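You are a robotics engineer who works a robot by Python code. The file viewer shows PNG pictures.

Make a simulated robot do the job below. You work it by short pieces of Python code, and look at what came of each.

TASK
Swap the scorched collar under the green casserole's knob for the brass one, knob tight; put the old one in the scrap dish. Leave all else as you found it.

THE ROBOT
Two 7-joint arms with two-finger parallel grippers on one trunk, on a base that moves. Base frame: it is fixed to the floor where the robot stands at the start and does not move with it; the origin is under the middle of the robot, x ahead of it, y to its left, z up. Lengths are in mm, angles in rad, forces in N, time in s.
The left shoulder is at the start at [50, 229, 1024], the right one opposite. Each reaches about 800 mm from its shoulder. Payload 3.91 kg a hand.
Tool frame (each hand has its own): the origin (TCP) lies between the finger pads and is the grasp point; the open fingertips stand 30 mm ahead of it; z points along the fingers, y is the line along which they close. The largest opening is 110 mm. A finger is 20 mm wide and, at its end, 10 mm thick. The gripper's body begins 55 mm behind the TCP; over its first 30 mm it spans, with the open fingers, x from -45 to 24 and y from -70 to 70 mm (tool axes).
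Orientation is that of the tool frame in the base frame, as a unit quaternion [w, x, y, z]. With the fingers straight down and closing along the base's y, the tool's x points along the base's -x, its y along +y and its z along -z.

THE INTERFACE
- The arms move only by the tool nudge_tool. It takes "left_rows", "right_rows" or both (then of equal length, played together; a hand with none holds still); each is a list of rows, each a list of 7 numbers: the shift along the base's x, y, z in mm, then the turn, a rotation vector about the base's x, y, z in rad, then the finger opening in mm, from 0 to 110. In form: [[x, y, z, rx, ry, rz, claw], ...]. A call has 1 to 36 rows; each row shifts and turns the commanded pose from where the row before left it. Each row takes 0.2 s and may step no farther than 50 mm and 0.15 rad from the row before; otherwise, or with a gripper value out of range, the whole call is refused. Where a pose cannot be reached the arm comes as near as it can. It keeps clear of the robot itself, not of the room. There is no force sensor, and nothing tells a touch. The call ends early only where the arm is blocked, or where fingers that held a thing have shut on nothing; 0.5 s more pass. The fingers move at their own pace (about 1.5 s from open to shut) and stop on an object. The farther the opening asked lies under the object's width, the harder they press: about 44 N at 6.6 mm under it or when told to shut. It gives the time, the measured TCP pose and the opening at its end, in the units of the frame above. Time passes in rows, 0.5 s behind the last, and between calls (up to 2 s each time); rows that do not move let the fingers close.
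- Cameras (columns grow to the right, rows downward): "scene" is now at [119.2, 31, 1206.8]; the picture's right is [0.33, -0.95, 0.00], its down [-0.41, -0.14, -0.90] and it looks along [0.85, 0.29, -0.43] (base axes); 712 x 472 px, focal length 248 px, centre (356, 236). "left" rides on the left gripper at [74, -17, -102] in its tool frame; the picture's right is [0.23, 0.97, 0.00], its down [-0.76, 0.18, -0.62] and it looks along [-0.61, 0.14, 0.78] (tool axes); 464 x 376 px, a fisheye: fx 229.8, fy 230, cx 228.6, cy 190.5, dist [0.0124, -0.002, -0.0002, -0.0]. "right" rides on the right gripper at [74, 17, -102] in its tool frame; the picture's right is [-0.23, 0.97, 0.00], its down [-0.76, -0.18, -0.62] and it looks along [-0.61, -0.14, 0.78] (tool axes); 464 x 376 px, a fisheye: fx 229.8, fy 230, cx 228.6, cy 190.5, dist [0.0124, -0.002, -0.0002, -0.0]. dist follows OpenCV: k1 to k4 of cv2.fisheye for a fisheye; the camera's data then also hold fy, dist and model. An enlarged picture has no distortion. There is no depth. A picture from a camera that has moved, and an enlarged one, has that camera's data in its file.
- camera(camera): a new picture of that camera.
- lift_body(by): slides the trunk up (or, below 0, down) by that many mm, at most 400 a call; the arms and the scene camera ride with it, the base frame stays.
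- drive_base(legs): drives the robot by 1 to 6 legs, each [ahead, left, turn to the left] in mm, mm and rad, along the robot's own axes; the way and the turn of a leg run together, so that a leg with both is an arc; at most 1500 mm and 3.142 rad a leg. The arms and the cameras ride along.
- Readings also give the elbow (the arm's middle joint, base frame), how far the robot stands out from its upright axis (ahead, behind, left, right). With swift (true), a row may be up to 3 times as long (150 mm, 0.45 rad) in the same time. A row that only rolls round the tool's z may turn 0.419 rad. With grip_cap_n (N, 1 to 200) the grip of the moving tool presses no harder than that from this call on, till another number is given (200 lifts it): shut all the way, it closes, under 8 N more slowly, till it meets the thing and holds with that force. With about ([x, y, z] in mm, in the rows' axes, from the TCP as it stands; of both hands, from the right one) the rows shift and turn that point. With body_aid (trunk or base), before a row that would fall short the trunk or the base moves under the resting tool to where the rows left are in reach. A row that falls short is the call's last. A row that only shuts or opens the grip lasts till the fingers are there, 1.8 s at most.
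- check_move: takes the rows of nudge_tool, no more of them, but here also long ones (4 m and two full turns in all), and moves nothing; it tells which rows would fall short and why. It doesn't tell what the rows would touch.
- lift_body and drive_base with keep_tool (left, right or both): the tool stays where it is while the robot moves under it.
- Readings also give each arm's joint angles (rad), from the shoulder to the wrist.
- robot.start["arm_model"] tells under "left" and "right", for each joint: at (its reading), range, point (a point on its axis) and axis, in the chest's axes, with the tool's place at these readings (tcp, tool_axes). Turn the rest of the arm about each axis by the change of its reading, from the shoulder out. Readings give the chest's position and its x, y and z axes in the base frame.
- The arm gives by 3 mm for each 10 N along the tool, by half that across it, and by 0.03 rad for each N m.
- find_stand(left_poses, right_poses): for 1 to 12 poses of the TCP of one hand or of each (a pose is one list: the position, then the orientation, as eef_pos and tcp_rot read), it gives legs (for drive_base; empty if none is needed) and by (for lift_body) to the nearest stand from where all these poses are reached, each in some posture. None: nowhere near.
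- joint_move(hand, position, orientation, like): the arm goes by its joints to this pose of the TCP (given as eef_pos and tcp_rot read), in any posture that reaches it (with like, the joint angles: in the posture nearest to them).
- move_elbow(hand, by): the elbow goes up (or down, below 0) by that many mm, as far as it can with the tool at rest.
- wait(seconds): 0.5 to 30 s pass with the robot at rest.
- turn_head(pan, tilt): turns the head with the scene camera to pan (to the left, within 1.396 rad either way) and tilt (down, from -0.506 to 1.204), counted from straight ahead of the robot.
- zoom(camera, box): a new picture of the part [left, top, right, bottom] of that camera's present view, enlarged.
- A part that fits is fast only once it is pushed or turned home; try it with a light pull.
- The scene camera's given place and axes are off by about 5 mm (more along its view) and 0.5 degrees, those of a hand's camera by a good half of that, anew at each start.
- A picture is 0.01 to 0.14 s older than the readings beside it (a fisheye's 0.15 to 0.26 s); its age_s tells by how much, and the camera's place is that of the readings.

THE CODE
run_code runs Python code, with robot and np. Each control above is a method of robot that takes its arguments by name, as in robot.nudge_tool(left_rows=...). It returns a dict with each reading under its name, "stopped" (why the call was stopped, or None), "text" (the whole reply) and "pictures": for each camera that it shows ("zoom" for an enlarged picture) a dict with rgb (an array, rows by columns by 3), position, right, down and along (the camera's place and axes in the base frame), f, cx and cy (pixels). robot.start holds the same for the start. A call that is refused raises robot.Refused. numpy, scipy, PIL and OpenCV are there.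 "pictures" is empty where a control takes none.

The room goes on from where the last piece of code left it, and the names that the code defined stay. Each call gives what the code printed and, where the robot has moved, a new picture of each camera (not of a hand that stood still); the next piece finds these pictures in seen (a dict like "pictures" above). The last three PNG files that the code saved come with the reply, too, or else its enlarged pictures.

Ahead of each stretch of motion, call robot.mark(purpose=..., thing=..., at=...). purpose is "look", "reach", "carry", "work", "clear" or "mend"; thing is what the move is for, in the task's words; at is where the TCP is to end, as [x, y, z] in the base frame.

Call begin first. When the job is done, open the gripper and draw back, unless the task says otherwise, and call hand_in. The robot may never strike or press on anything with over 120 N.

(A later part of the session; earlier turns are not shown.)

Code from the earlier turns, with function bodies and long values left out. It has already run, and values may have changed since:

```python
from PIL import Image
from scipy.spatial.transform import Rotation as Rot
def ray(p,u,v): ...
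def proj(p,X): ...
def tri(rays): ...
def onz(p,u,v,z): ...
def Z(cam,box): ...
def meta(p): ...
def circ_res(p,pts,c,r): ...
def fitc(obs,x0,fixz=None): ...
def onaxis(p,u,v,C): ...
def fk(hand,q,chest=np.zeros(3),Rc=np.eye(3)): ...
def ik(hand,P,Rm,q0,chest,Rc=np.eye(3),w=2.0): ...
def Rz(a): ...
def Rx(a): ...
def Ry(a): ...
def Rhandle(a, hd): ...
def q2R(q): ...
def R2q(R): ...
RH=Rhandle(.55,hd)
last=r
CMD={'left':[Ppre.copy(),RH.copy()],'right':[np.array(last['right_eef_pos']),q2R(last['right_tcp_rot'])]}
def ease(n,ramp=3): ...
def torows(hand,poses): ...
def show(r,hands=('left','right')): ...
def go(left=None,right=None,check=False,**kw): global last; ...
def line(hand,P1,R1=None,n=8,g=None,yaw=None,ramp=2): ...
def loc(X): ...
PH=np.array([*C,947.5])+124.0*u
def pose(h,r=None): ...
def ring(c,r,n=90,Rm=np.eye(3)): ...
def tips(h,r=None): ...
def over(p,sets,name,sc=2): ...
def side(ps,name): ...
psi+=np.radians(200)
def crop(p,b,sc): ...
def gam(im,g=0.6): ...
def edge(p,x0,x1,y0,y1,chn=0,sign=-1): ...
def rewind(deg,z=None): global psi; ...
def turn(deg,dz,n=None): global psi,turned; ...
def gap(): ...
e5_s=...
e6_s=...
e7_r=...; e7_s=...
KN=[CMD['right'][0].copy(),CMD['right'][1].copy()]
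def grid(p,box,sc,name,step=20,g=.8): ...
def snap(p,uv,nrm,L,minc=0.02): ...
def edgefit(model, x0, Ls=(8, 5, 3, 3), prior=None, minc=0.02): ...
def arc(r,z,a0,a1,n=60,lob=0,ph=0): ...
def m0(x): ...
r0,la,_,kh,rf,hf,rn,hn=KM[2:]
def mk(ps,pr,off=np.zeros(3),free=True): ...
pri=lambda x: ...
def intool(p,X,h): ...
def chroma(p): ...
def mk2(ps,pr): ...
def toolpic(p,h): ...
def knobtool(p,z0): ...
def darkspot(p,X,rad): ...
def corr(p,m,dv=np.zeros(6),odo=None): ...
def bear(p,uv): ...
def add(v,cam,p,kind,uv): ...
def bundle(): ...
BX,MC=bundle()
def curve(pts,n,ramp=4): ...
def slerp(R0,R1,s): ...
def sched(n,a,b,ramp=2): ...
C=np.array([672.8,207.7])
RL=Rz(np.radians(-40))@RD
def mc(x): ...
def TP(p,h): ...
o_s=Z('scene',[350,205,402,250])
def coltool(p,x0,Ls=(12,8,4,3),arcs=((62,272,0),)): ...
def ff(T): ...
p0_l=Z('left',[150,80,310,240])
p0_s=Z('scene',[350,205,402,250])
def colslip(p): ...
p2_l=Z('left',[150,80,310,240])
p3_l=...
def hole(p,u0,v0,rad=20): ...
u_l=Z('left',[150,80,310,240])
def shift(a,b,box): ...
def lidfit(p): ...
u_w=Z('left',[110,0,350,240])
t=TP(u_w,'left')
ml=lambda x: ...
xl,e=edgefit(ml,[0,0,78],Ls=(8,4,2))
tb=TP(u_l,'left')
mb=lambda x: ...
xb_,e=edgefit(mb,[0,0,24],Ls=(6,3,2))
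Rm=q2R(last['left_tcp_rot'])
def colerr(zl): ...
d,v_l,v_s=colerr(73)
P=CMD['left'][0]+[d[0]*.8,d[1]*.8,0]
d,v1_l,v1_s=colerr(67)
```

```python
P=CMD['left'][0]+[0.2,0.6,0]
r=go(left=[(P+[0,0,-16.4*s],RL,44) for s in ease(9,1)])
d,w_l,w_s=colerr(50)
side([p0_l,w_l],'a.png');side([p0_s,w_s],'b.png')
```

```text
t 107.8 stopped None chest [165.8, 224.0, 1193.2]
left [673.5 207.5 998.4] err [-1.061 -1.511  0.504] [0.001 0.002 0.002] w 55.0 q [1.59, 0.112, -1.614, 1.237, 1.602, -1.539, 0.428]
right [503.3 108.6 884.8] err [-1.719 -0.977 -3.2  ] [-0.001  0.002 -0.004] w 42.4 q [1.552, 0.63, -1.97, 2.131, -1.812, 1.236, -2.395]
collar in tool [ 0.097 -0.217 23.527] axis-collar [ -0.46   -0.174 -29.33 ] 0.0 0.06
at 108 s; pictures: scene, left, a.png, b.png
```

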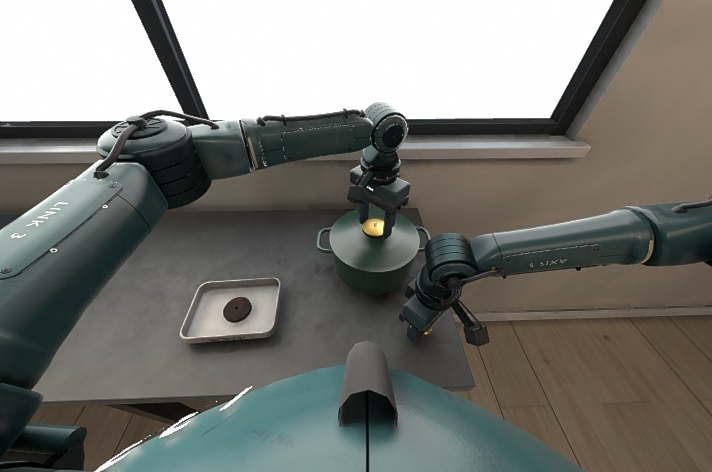

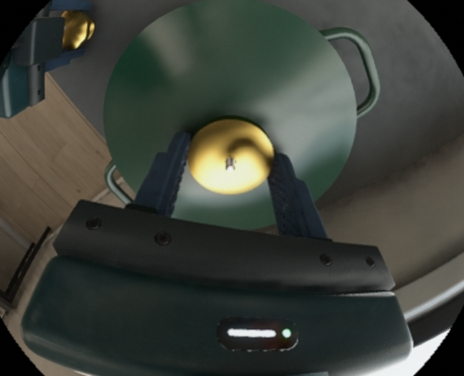

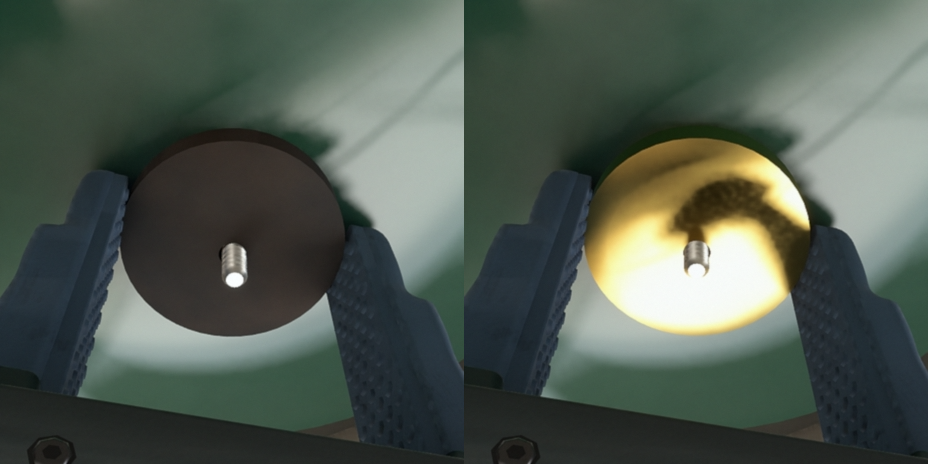

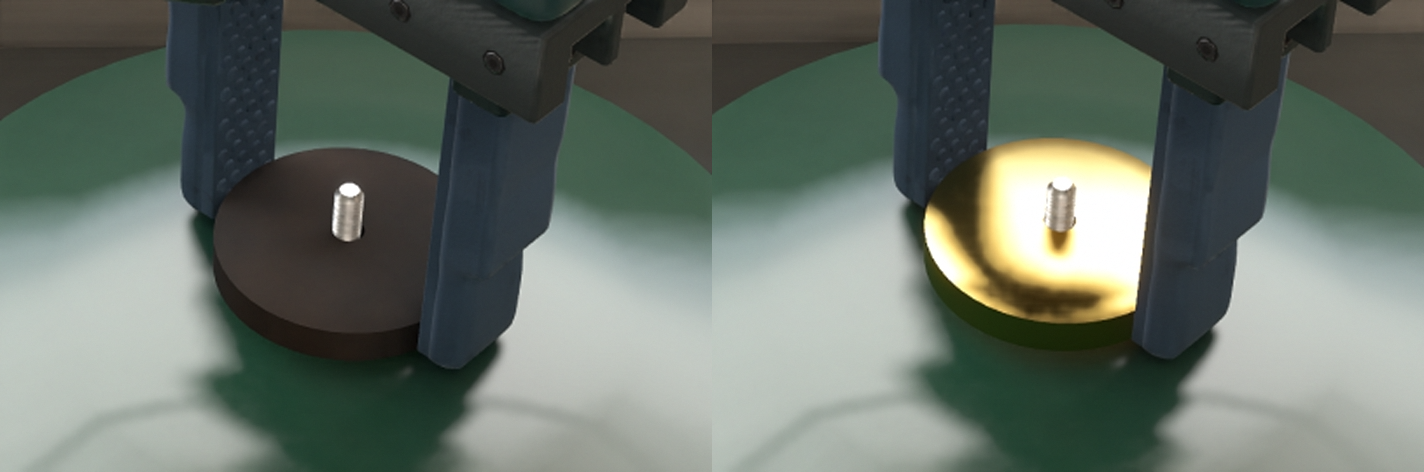

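```python
P=CMD['left'][0]+[-0.3,0,-1.5]
r=go(left=[(P,RL,44),(P,RL,44),(P,RL,72)])
x_s=Z('scene',[350,205,402,250])
PH2=PH+[1,0.8,0];n=30
lp=curve([P,P+[0,0,60],[668,330,1078],PH2-70*RH[:,2],PH2],n-4,5)
lp=[(p,slerp(RL,RH,s),104) for p,s in zip(lp,sched(n-4,6,20))]+[(PH2,RH,104)]*4
Pr,Rr=CMD['right'];T=KN[0]+[0,0,12.6]
rp=[(Pr,Rr,30)]*6+[(p,Rr,30) for p in curve([Pr,Pr+[0,0,70],[505,110,1060],T+[-30,-15,25],T+[0,0,16],T],n-6,6)]
print(np.round([np.linalg.norm(a[0][:2]-b[0][:2]) for a,b in zip(lp,rp)]))
print(np.round([[np.linalg.norm(b[0][:2]-C),b[0][2]-41] for b in rp]).T)
robot.mark(purpose='carry',thing="green casserole's knob back onto its stud (left hand to the handle)",at=KN[0].tolist())
r=go(left=lp,right=rp)
y_s=Z('scene',[345,195,405,250]);y_r=Z('right',[140,80,330,270]);y_l=Z('left',[125,70,335,280])
side([o_s,x_s],'a.png');side([e7_s,y_s],'b.png');side([e7_r,y_r,y_l],'c.png')
```

```text
t 108.7 stopped None chest [165.7, 223.9, 1193.1]
left [674.1 207.9 995.9] err [-0.161 -1.111 -0.496] [0.001 0.002 0.002] w 71.7 q [1.587, 0.112, -1.616, 1.237, 1.6, -1.536, 0.426]
right [503.1 108.5 884.8] err [-1.919 -1.077 -3.2  ] [-0.001  0.002 -0.004] w 42.4 q [1.552, 0.63, -1.97, 2.131, -1.812, 1.236, -2.395]
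[196. 196. 197. 198. 199. 203. 208. 215. 223. 232. 241. 251. 261. 271.
 279. 284. 278. 265. 248. 229. 209. 189. 170. 153. 140. 131. 127. 125.
 125. 124.]
[[ 194.  194.  194.  194.  194.  194.  194.  194.  194.  194.  194.  194.
   194.  194.  194.  191.  180.  163.  144.  125.  105.   85.   65.   46.
    29.   15.    5.    1.    2.    2.]
 [ 847.  847.  847.  847.  847.  847.  850.  855.  864.  875.  889.  906.
   926.  946.  966.  985. 1001. 1011. 1017. 1019. 1019. 1019. 1018. 1018.
  1017. 1014. 1009. 1002.  997.  994.]]
t 115.0 stopped None chest [165.8, 223.9, 1193.5]
left [661.4 328.9 946.8] err [-3.024 -2.665 -0.7  ] [0.004 0.002 0.002] w 104.1 q [1.267, 0.735, -1.408, 1.634, 1.681, -1.101, -0.688]
right [ 672.9  207.2 1036. ] err [-1.7 -0.3  1. ] [-0.002 -0.001 -0.004] w 42.4 q [1.74, 0.216, -1.719, 1.333, -1.384, 1.504, -2.84]
at 115 s; pictures: scene, right, left, a.png, b.png, c.png
```

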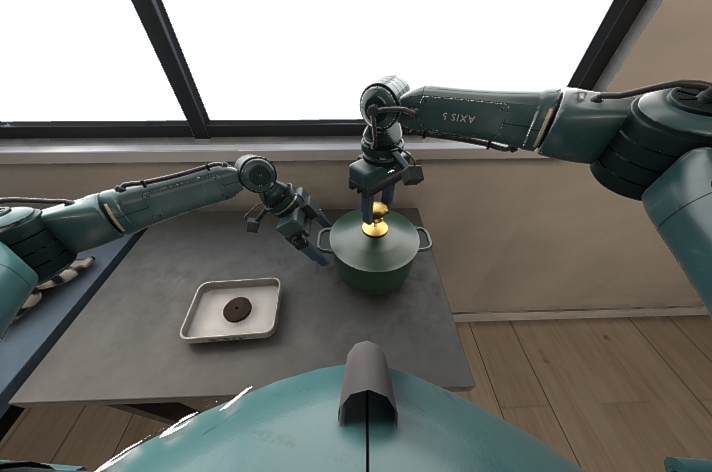

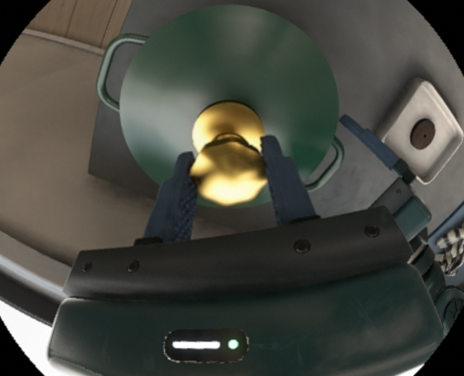

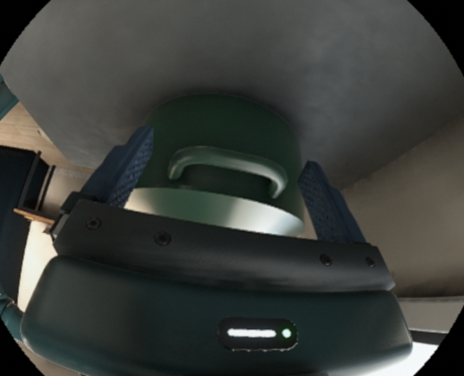

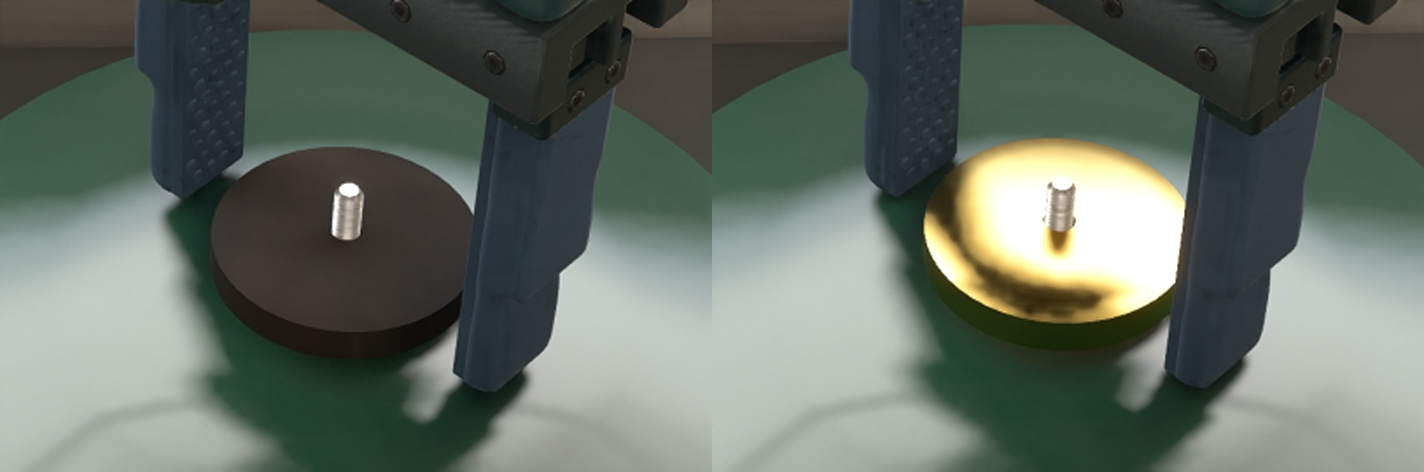

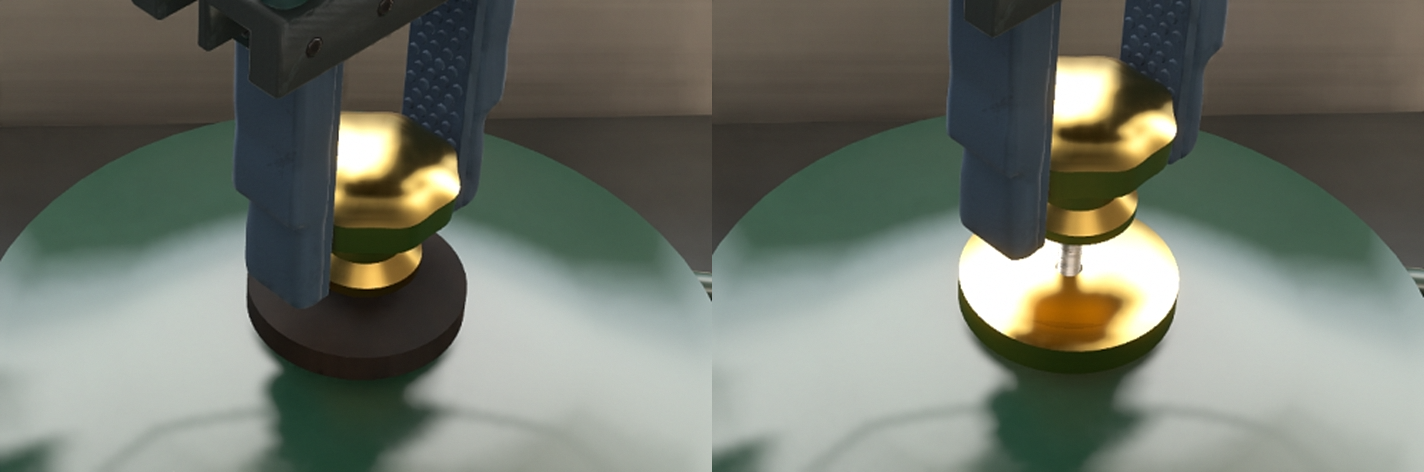

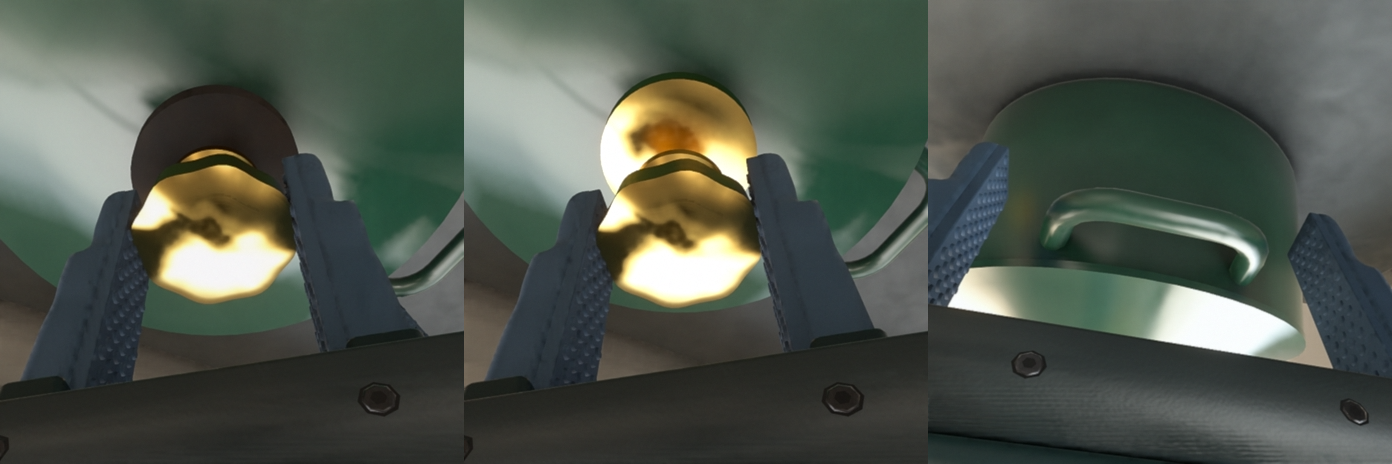

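```python
PH3=PH2+[1.2,0.1,0]
r=go(left=[(PH3,RH,95),(PH3,RH,88),(PH3,RH,66)])
def knoberr(zl,ph=.43,zr=1021,draw=True):
    w=Z('right',[110,0,350,240]);l=Z('right',[140,80,330,270]);s=Z('scene',[345,195,405,250]);t=TP(w,'right');tk=TP(l,'right');tc=chroma(tk)
    ml=lambda x:[(t,x[:3]+arc(100.9,0,a,b,60)) for a,b in ((-115,-35),(-35,35),(35,100),(125,140))]
    xl,e=edgefit(ml,[0,0,zl],Ls=(8,4,2))
    mk_=lambda x:[(tk,x[:3]+arc(r0,0,-65,65,80,la,x[3])),(tc,x[:3]+arc(r0,0,130,230,80,la,x[3]))]
    xk,e2=edgefit(mk_,[0,0,9,np.radians(20)],Ls=(6,3,2))
    d=CMD['right'][1]@(xl-xk[:3]);print('knob in tool',xk,'axis-knob',d,round(e,2),round(e2,2))
    if draw: over(t,[X for _,X in ml(xl)],'a.png')
    return d,l,s
d,y_r,y_s=knoberr(87)
# scene: knob pose against the collar/stud axis
def scenefit(s,z0,ph=.43):
    c=corr(s,MC['scene'])
    xc_,e=edgefit(lambda x:[(chroma(c) if 0 else c,np.array([x[0],x[1],947.9])+arc(100.9,0,a,b,40)) for a,b in((30,62),(-62,-35))],[672.8,207.7],Ls=(10,5,3))
    def m(x):
        Rk=Rot.from_rotvec([x[4],x[5],0]).as_matrix();W=lambda X:x[:3]+X@Rk.T
        return [(c,W(arc(r0,0,165,365,120,la,x[3]))),(c,W(arc(r0,-kh,170,235,40,la,x[3]))),(c,W(arc(rf,-hf,150,260))),(c,W(arc(rn,-hn,150,215,30)))]
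    x,e=edgefit(m,[*xc_,z0,ph,0,0],Ls=(10,6,4,2),prior=lambda x:np.array([3*(x[0]-xc_[0])]))
    over(c,[X for _,X in m(x)]+[np.array([*xc_,947.9])+arc(100.9,0,-70,70)],'b.png');return xc_,x,round(e,2)
print(scenefit(e7_s,1011));print(scenefit(e5_s,1007));print(scenefit(y_s,1026))
```

```text
t 116.1 stopped None chest [165.5, 224.0, 1193.5]
left [663.2 330.  946.7] err [-2.424 -1.665 -0.8  ] [0.005 0.004 0.002] w 75.8 q [1.267, 0.73, -1.408, 1.625, 1.686, -1.105, -0.695]
right [ 672.4  207.4 1036.2] err [-2.2 -0.1  1.2] [-0.002 -0.001 -0.004] w 42.4 q [1.74, 0.216, -1.719, 1.333, -1.384, 1.504, -2.84]
knob in tool [-0.609 -0.02   7.564  0.341] axis-knob [ -0.017   0.321 -80.296] 0.02 0.03
(array([672.693, 208.545]), array([ 672.7  ,  206.422, 1012.023,    0.43 ,    0.01 ,   -0.004]), 0.06)
(array([672.894, 207.505]), array([ 672.901,  206.099, 1008.369,    0.43 ,    0.005,   -0.007]), 0.06)
(array([672.648, 208.589]), array([ 672.671,  206.847, 1027.426,    0.454,    0.013,   -0.002]), 0.05)
at 116 s; pictures: scene, left, a.png, b.png
```

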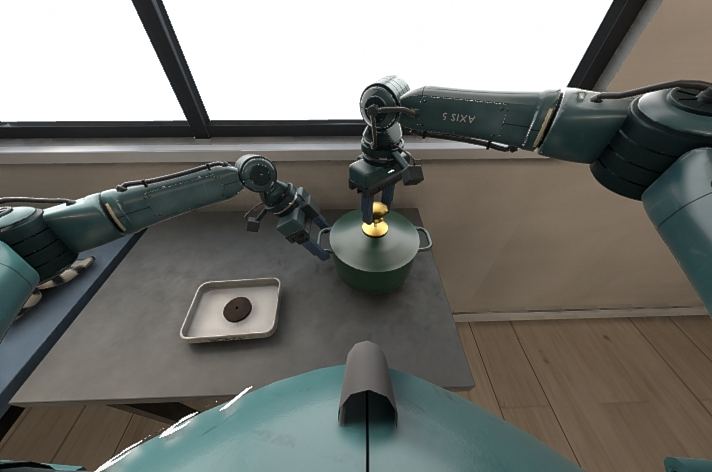

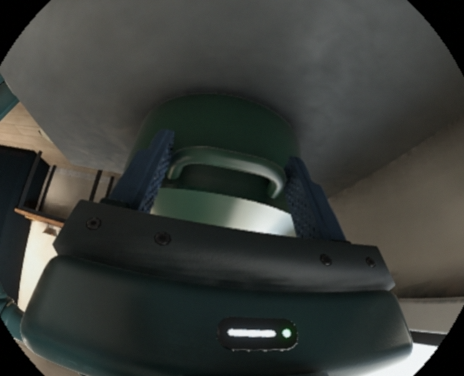

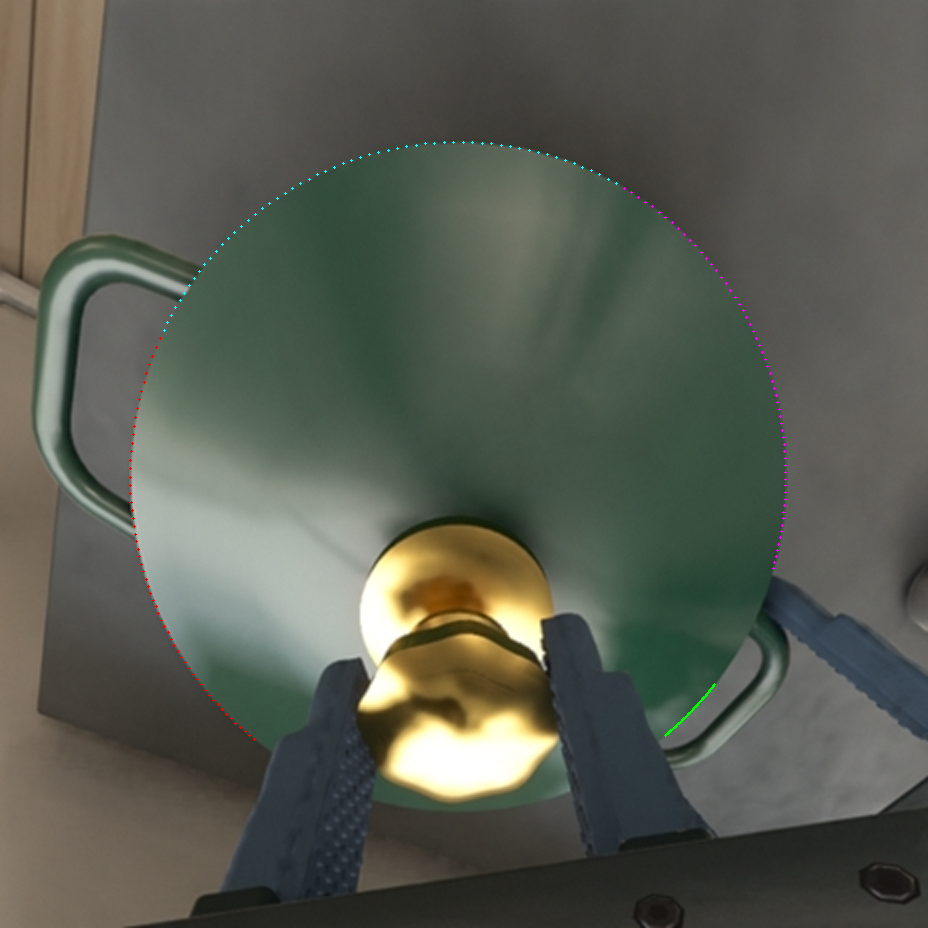

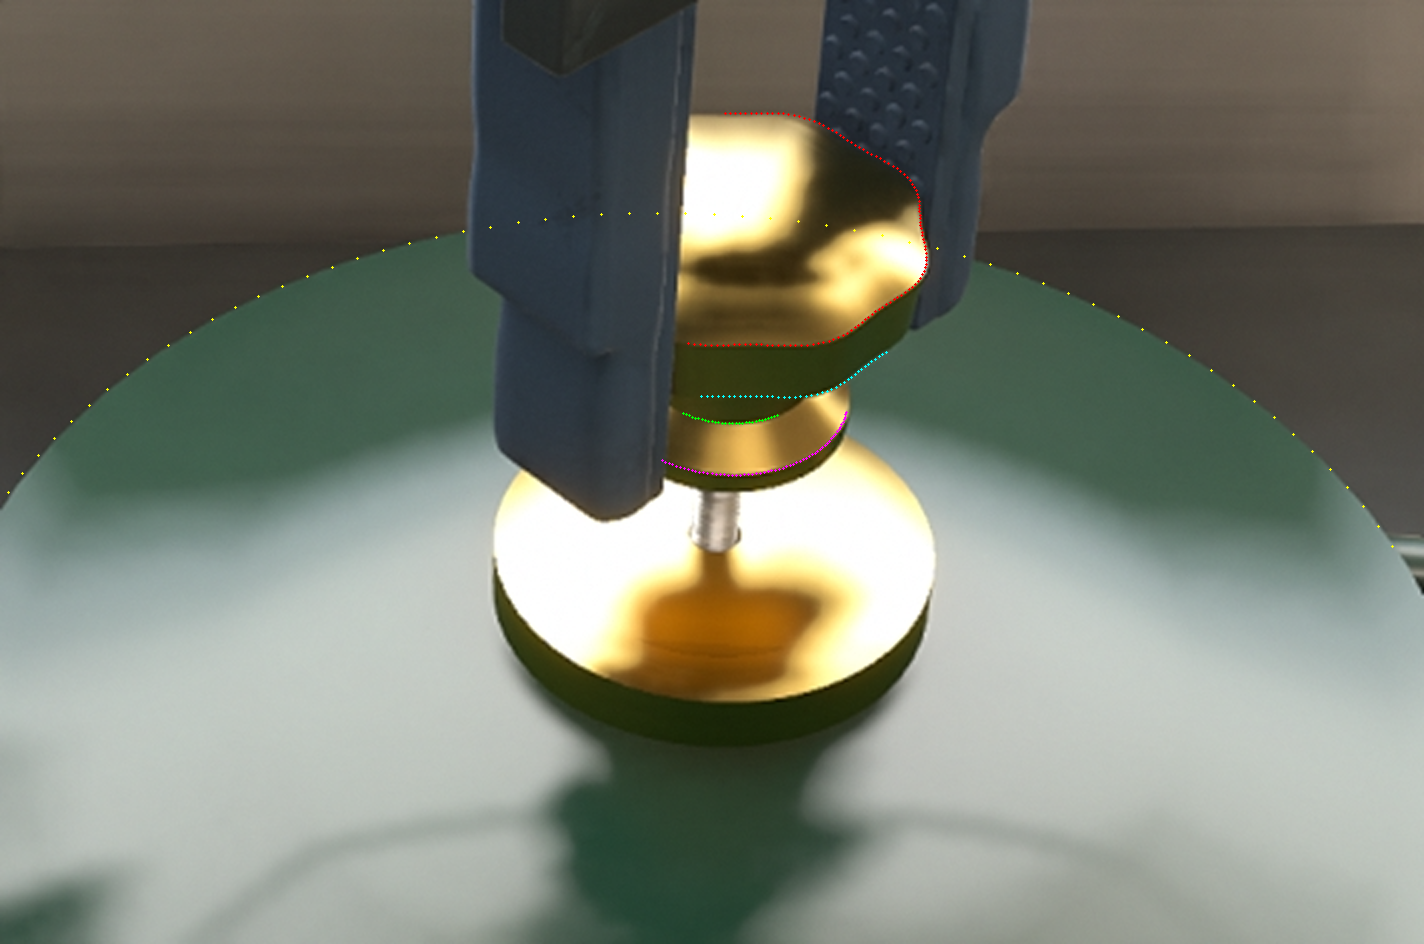

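```python
Rr=CMD['right'][1];P=CMD['right'][0]+[0,0.3,0]
r=go(right=[(P+[0,0,-8.3*s],Rr,30) for s in ease(5,1)])
d,aa_r,aa_s=knoberr(79.5,draw=False);ab_r,ab_s=aa_r,aa_s
if np.linalg.norm(d[:2])<1.0:
    P=CMD['right'][0]+[d[0]*.6,d[1]*.6,0]
    r=go(right=[(P+[0,0,-7*s],Rr,30) for s in ease(7,1)])
    d,ab_r,ab_s=knoberr(73,draw=False)
side([aa_s,ab_s],'a.png');side([e7_r,aa_r,ab_r],'b.png')
```

```text
t 117.5 stopped None chest [165.5, 224.0, 1193.5]
left [663.2 330.  946.7] err [-2.424 -1.665 -0.8  ] [ 0.007  0.004 -0.001] w 75.8 q [1.267, 0.73, -1.408, 1.625, 1.686, -1.105, -0.696]
right [ 673.7  207.3 1024.9] err [-0.9 -0.5 -1.8] [-0.002 -0.001 -0.004] w 42.4 q [1.723, 0.213, -1.726, 1.332, -1.396, 1.489, -2.838]
knob in tool [-0.599 -0.047  7.58   0.338] axis-knob [ -0.89   -0.607 -71.23 ] 0.01 0.03
at 118 s; pictures: scene, right, a.png, b.png
```

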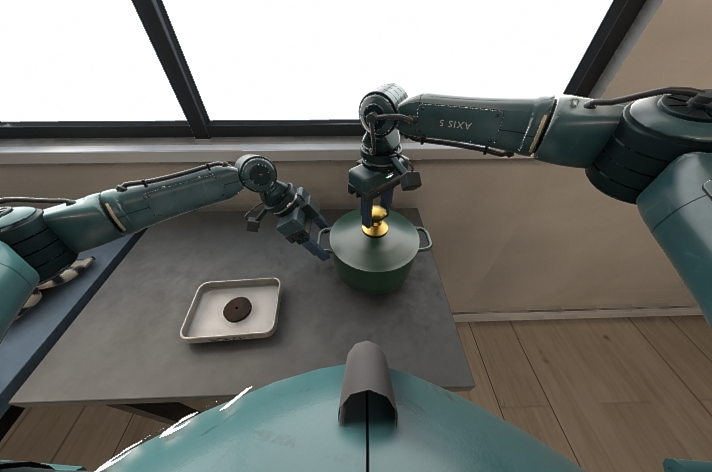

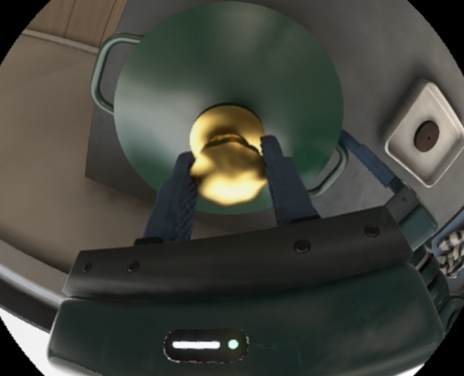

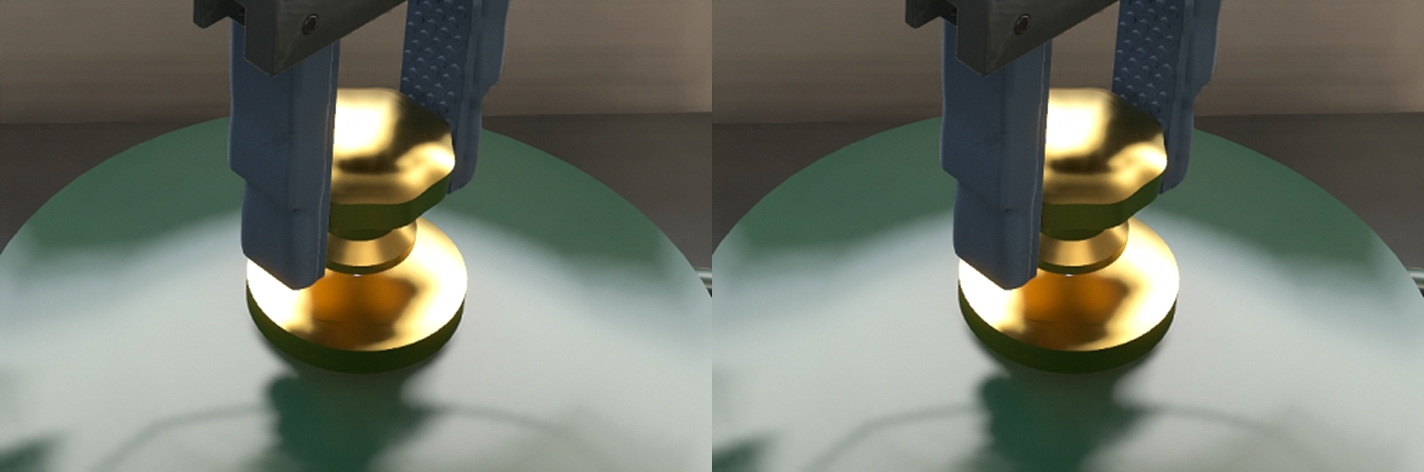

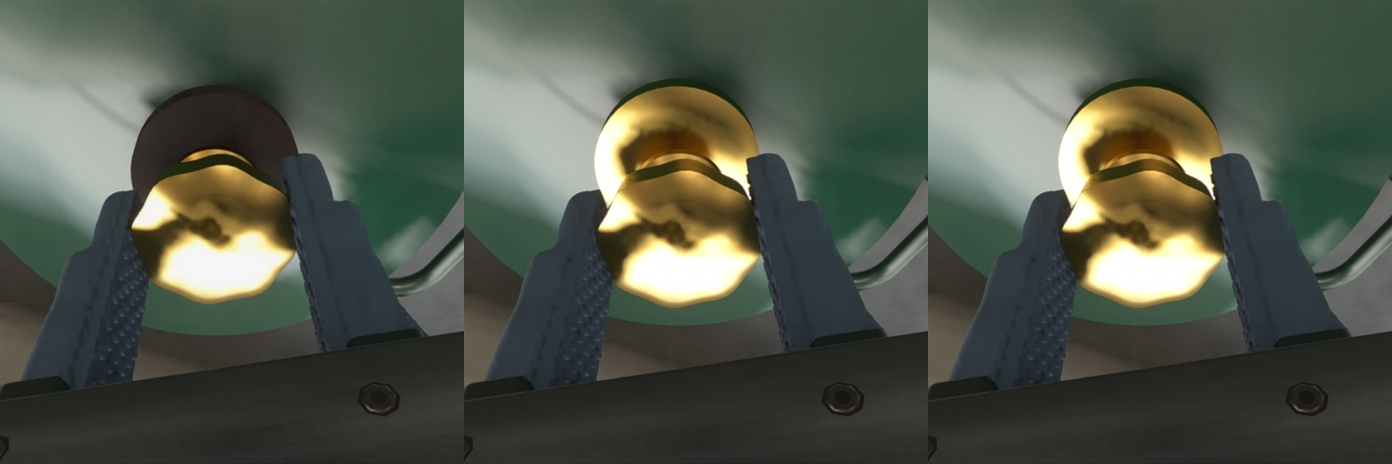

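```python
P=CMD['right'][0]+[d[0]*.7,d[1]*.8,0]
r=go(right=[(P+[0,0,-6.5*s],Rr,30) for s in ease(8,2)])
d,ab_r,ab_s=knoberr(73,draw=False);print('gap',-d[2]-58.5)
side([e7_s,ab_s],'a.png');side([e7_r,aa_r,ab_r],'b.png')
```

```text
t 119.2 stopped None chest [165.5, 224.0, 1193.5]
left [663.3 330.  946.7] err [-2.324 -1.665 -0.8  ] [ 0.007  0.004 -0.001] w 75.8 q [1.267, 0.73, -1.408, 1.623, 1.686, -1.107, -0.696]
right [ 672.8  206.4 1020.6] err [-1.177 -0.914  0.4  ] [-0.001 -0.003 -0.004] w 42.4 q [1.716, 0.218, -1.731, 1.342, -1.405, 1.48, -2.833]
knob in tool [-0.603 -0.098  7.633  0.333] axis-knob [  0.55    0.34  -65.544] 0.14 0.03
gap 7.044203262954895
at 119 s; pictures: scene, right, a.png, b.png
```

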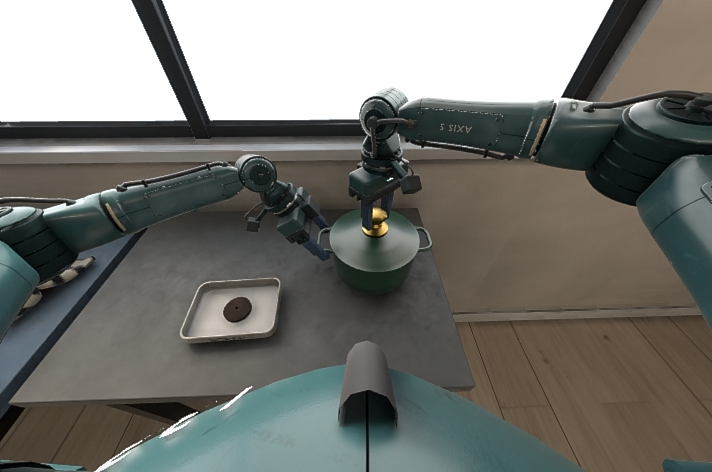

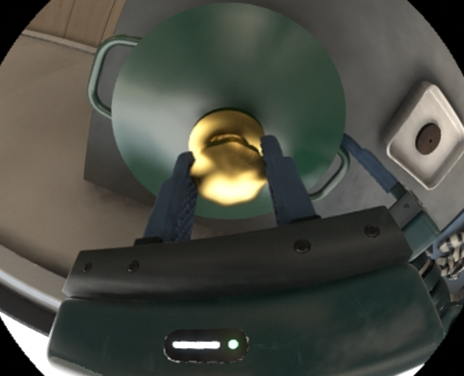

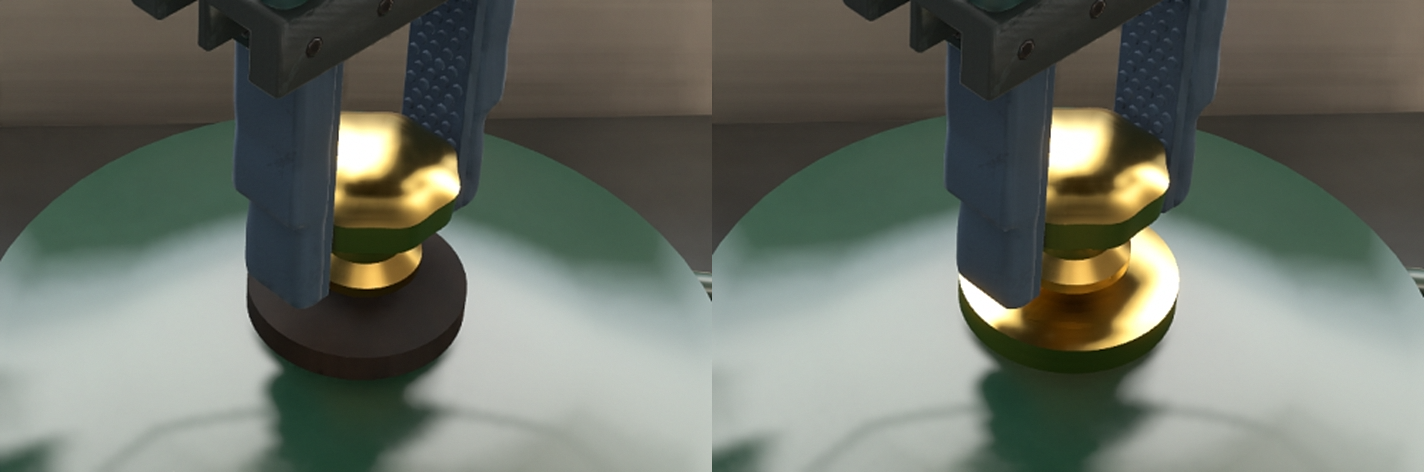

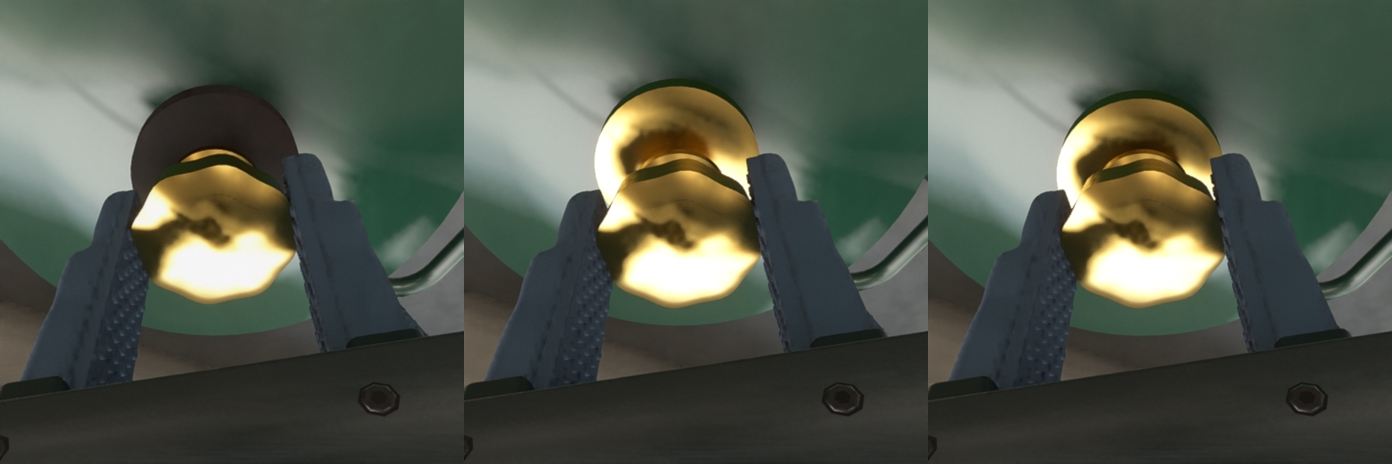

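```python
robot.mark(purpose='work',thing="green casserole's knob (screw tight)",at=[674.3,207.5,1014])
P=CMD['right'][0]+[0.4,0.25,0]
r=go(right=[(P+[0,0,-5*s],Rr,30) for s in ease(5,1)])
d,ac_r,ac_s=knoberr(70,draw=False);print('gap',-d[2]-58.5)
turned=0
def screw(deg,dz,step=.25):
    global psi,turned
    P,Rm=CMD['right'];a=np.radians(deg);n=int(np.ceil(abs(a)/step))+2
    r=go(right=[(P+[0,0,dz*s],Rz(a*s)@Rm,30) for s in ease(n,2)]);psi+=a;turned+=deg;return r
if -d[2]-58.5<6:
    r=screw(-315,0,step=.2)
    d,ad_r,ad_s=knoberr(69,draw=False);print('gap',-d[2]-58.5)
    side([ac_s,ad_s],'a.png');side([ab_r,ac_r,ad_r],'b.png')
```

```text
t 120.4 stopped None chest [165.3, 224.7, 1194.0]
left [663.3 330.  946.7] err [-2.324 -1.665 -0.8  ] [ 0.007  0.004 -0.001] w 75.7 q [1.267, 0.73, -1.408, 1.621, 1.688, -1.107, -0.698]
right [ 672.3  206.6 1016.5] err [-2.077 -0.964  1.3  ] [-0.     0.    -0.004] w 42.4 q [1.71, 0.216, -1.733, 1.337, -1.407, 1.477, -2.836]
knob in tool [-0.653 -0.082  7.697  0.338] axis-knob [  0.046   0.174 -62.51 ] 0.01 0.03
gap 4.010099310583584
t 126.7 stopped None chest [164.9, 224.3, 1194.6]
left [663.4 330.1 946.7] err [-2.224 -1.565 -0.8  ] [ 0.007  0.004 -0.001] w 75.7 q [1.265, 0.73, -1.408, 1.62, 1.686, -1.105, -0.7]
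right [ 673.9  206.4 1016.5] err [-0.477 -1.164  1.3  ] [-0.007  0.001  0.002] w 42.4 q [1.998, 0.091, -2.194, 1.332, -0.974, 1.176, 2.532]
knob in tool [-0.933 -0.173  8.345  0.338] axis-knob [ -0.225   0.129 -61.025] 0.01 0.07
gap 2.5248901214051713
at 127 s; pictures: scene, right, a.png, b.png
```

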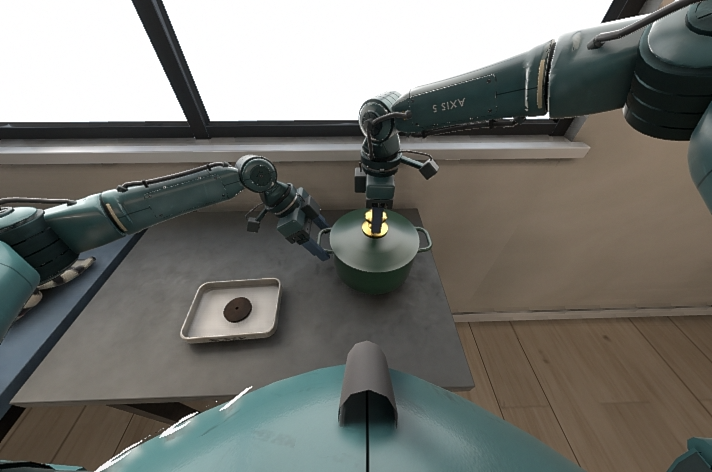

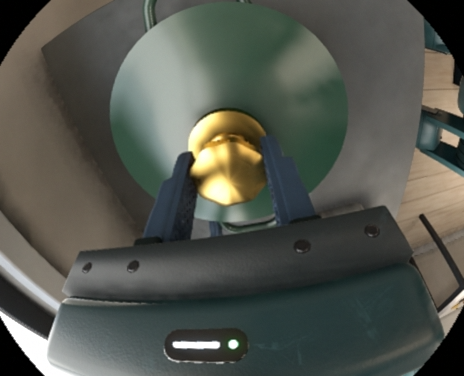

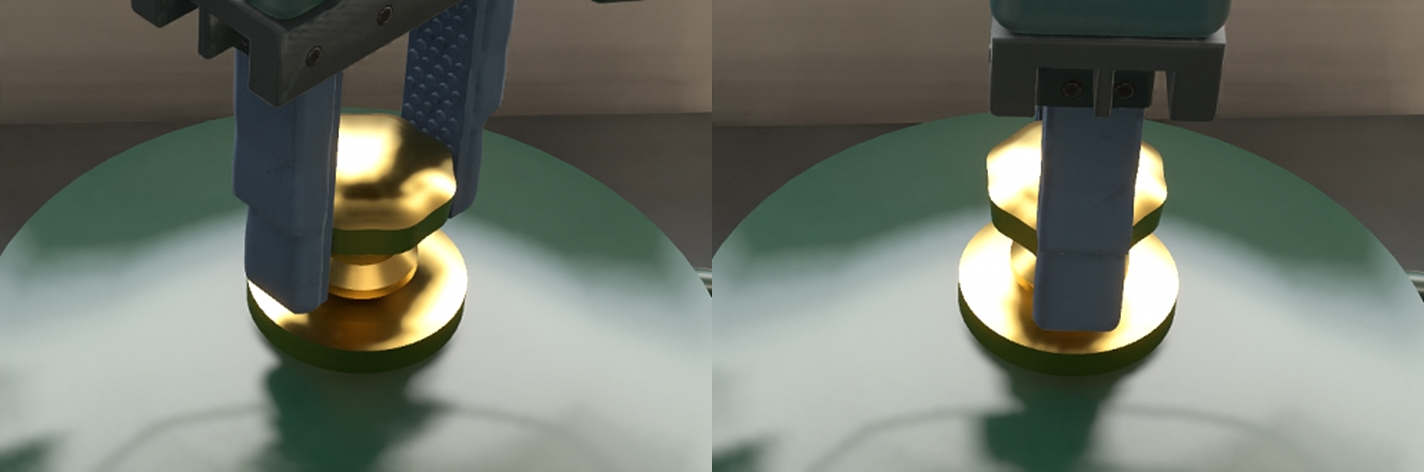

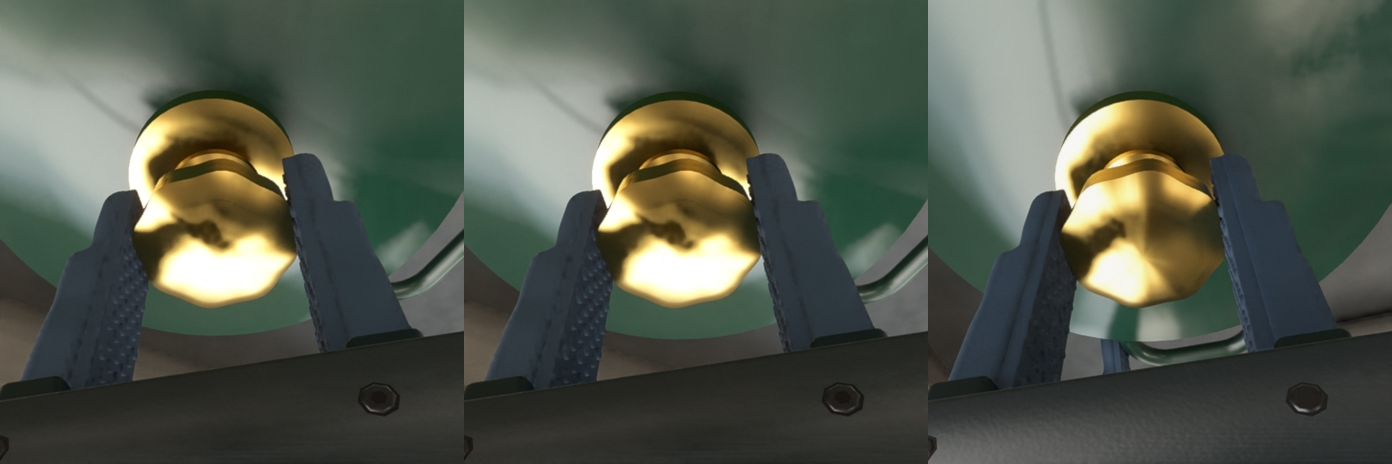

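```python
def sgap():
    s=Z('scene',[345,195,405,250]);xc_,x,e=scenefit(s,1008);print('scene rim',x,'gap(old collar)',round(x[2]-1005.65,2),e);return s
print(scenefit(ac_s,1009.5)[1][2]-1005.65)
r=rewind(315,1016.6);ae_s=sgap()
if not r['stopped'] and 41<r['right_width']<46:
    r=screw(-315,-1.2)
    d,af_r,af_s=knoberr(69,draw=False);print('gap',-d[2]-58.5)
    side([ae_s,af_s],'a.png');side([ad_r,af_r],'b.png')
```

```text
4.187986530058311
t 131.7 stopped None chest [165.3, 224.4, 1194.1]
left [663.5 330.1 946.6] err [-2.124 -1.565 -0.9  ] [ 0.005  0.005 -0.004] w 75.7 q [1.267, 0.73, -1.408, 1.621, 1.688, -1.107, -0.7]
right [ 673.1  206.9 1015.7] err [-1.277 -0.664 -0.9  ] [ 0.002  0.005 -0.002] w 42.4 q [1.712, 0.215, -1.744, 1.337, -1.398, 1.466, -2.843]
scene rim [ 672.772  207.036 1008.985    0.465    0.006   -0.005] gap(old collar) 3.34 0.06
t 136.9 stopped None chest [165.1, 224.2, 1194.9]
left [663.6 330.1 946.6] err [-2.024 -1.565 -0.9  ] [ 0.005  0.005 -0.004] w 75.7 q [1.265, 0.73, -1.408, 1.62, 1.688, -1.105, -0.702]
right [ 673.8  205.3 1015.5] err [-0.577 -2.264  0.1  ] [-0.008 -0.    -0.005] w 42.4 q [1.99, 0.094, -2.187, 1.33, -0.984, 1.182, 2.543]
knob in tool [3.732 1.248 2.557 0.445] axis-knob [  1.345   4.972 -64.924] 0.01 0.11
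gap 6.4236430799720665
at 137 s; pictures: scene, a.png, b.png
```

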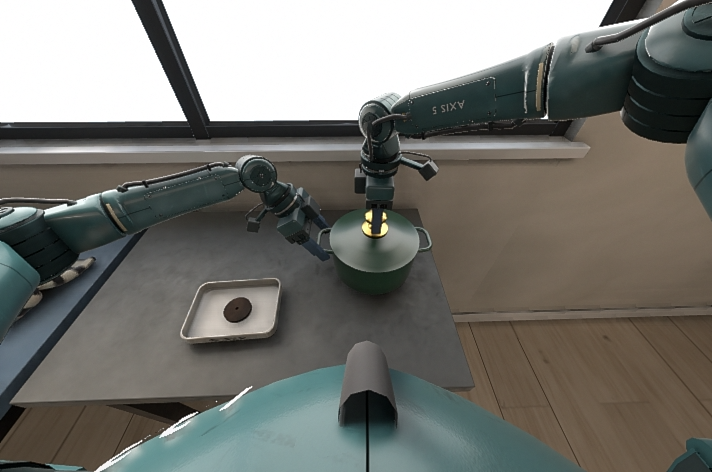

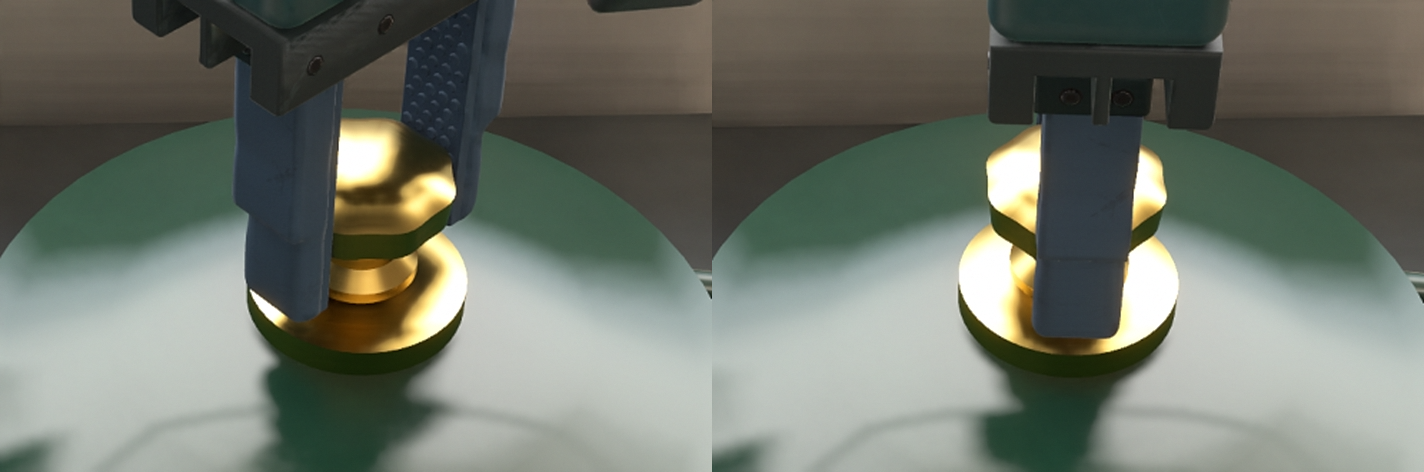

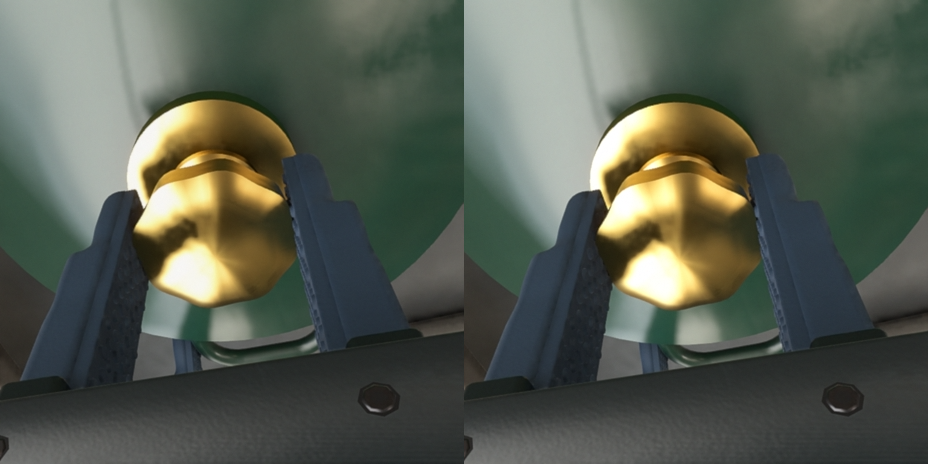

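```python
r=rewind(315,1015.8);ag_s=sgap()
def colfit(s):
    c=corr(s,MC['scene']);xc_=scenefit(s,1008)[0]
    m=lambda x:[(c,np.array([x[0],x[1],x[2]])+arc(x[3],0,150,320,90)),(c,np.array([x[0],x[1],967])+arc(x[3],0,130,230,60))]
    x,e=edgefit(m,[*xc_,975,27.9],Ls=(6,4,2));return x-[*xc_,0,0],e
for s in (e5_s,e6_s,e7_s,ae_s,ag_s): print(colfit(s))
ah=Z('scene',[364,216,388,238]);Image.fromarray(ah['rgb']).save('b.png')
```

```text
t 141.8 stopped None chest [166.2, 222.4, 1192.8]
left [663.6 330.2 946.6] err [-2.024 -1.465 -0.9  ] [ 0.005  0.005 -0.004] w 75.7 q [1.267, 0.73, -1.408, 1.621, 1.688, -1.107, -0.7]
right [ 673.9  206.7 1015.7] err [-0.477 -0.864 -0.1  ] [-0.002  0.004  0.001] w 42.4 q [1.705, 0.213, -1.735, 1.332, -1.407, 1.473, -2.845]
scene rim [ 672.997  206.812 1008.113    0.454    0.01    -0.003] gap(old collar) 2.46 0.06
(array([ -0.34 ,  -1.328, 974.94 ,  27.688]), 0.05422226731554966)
(array([ -0.37 ,  -1.353, 974.982,  27.645]), 0.0533511816306527)
(array([ -0.322,  -1.343, 974.908,  27.679]), 0.00375473547789243)
(array([  0.469,  -1.51 , 974.847,  27.75 ]), 0.047210722914014965)
(array([  0.449,  -1.474, 974.818,  27.796]), 0.05344896406505461)
at 142 s; pictures: scene, right, b.png
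```

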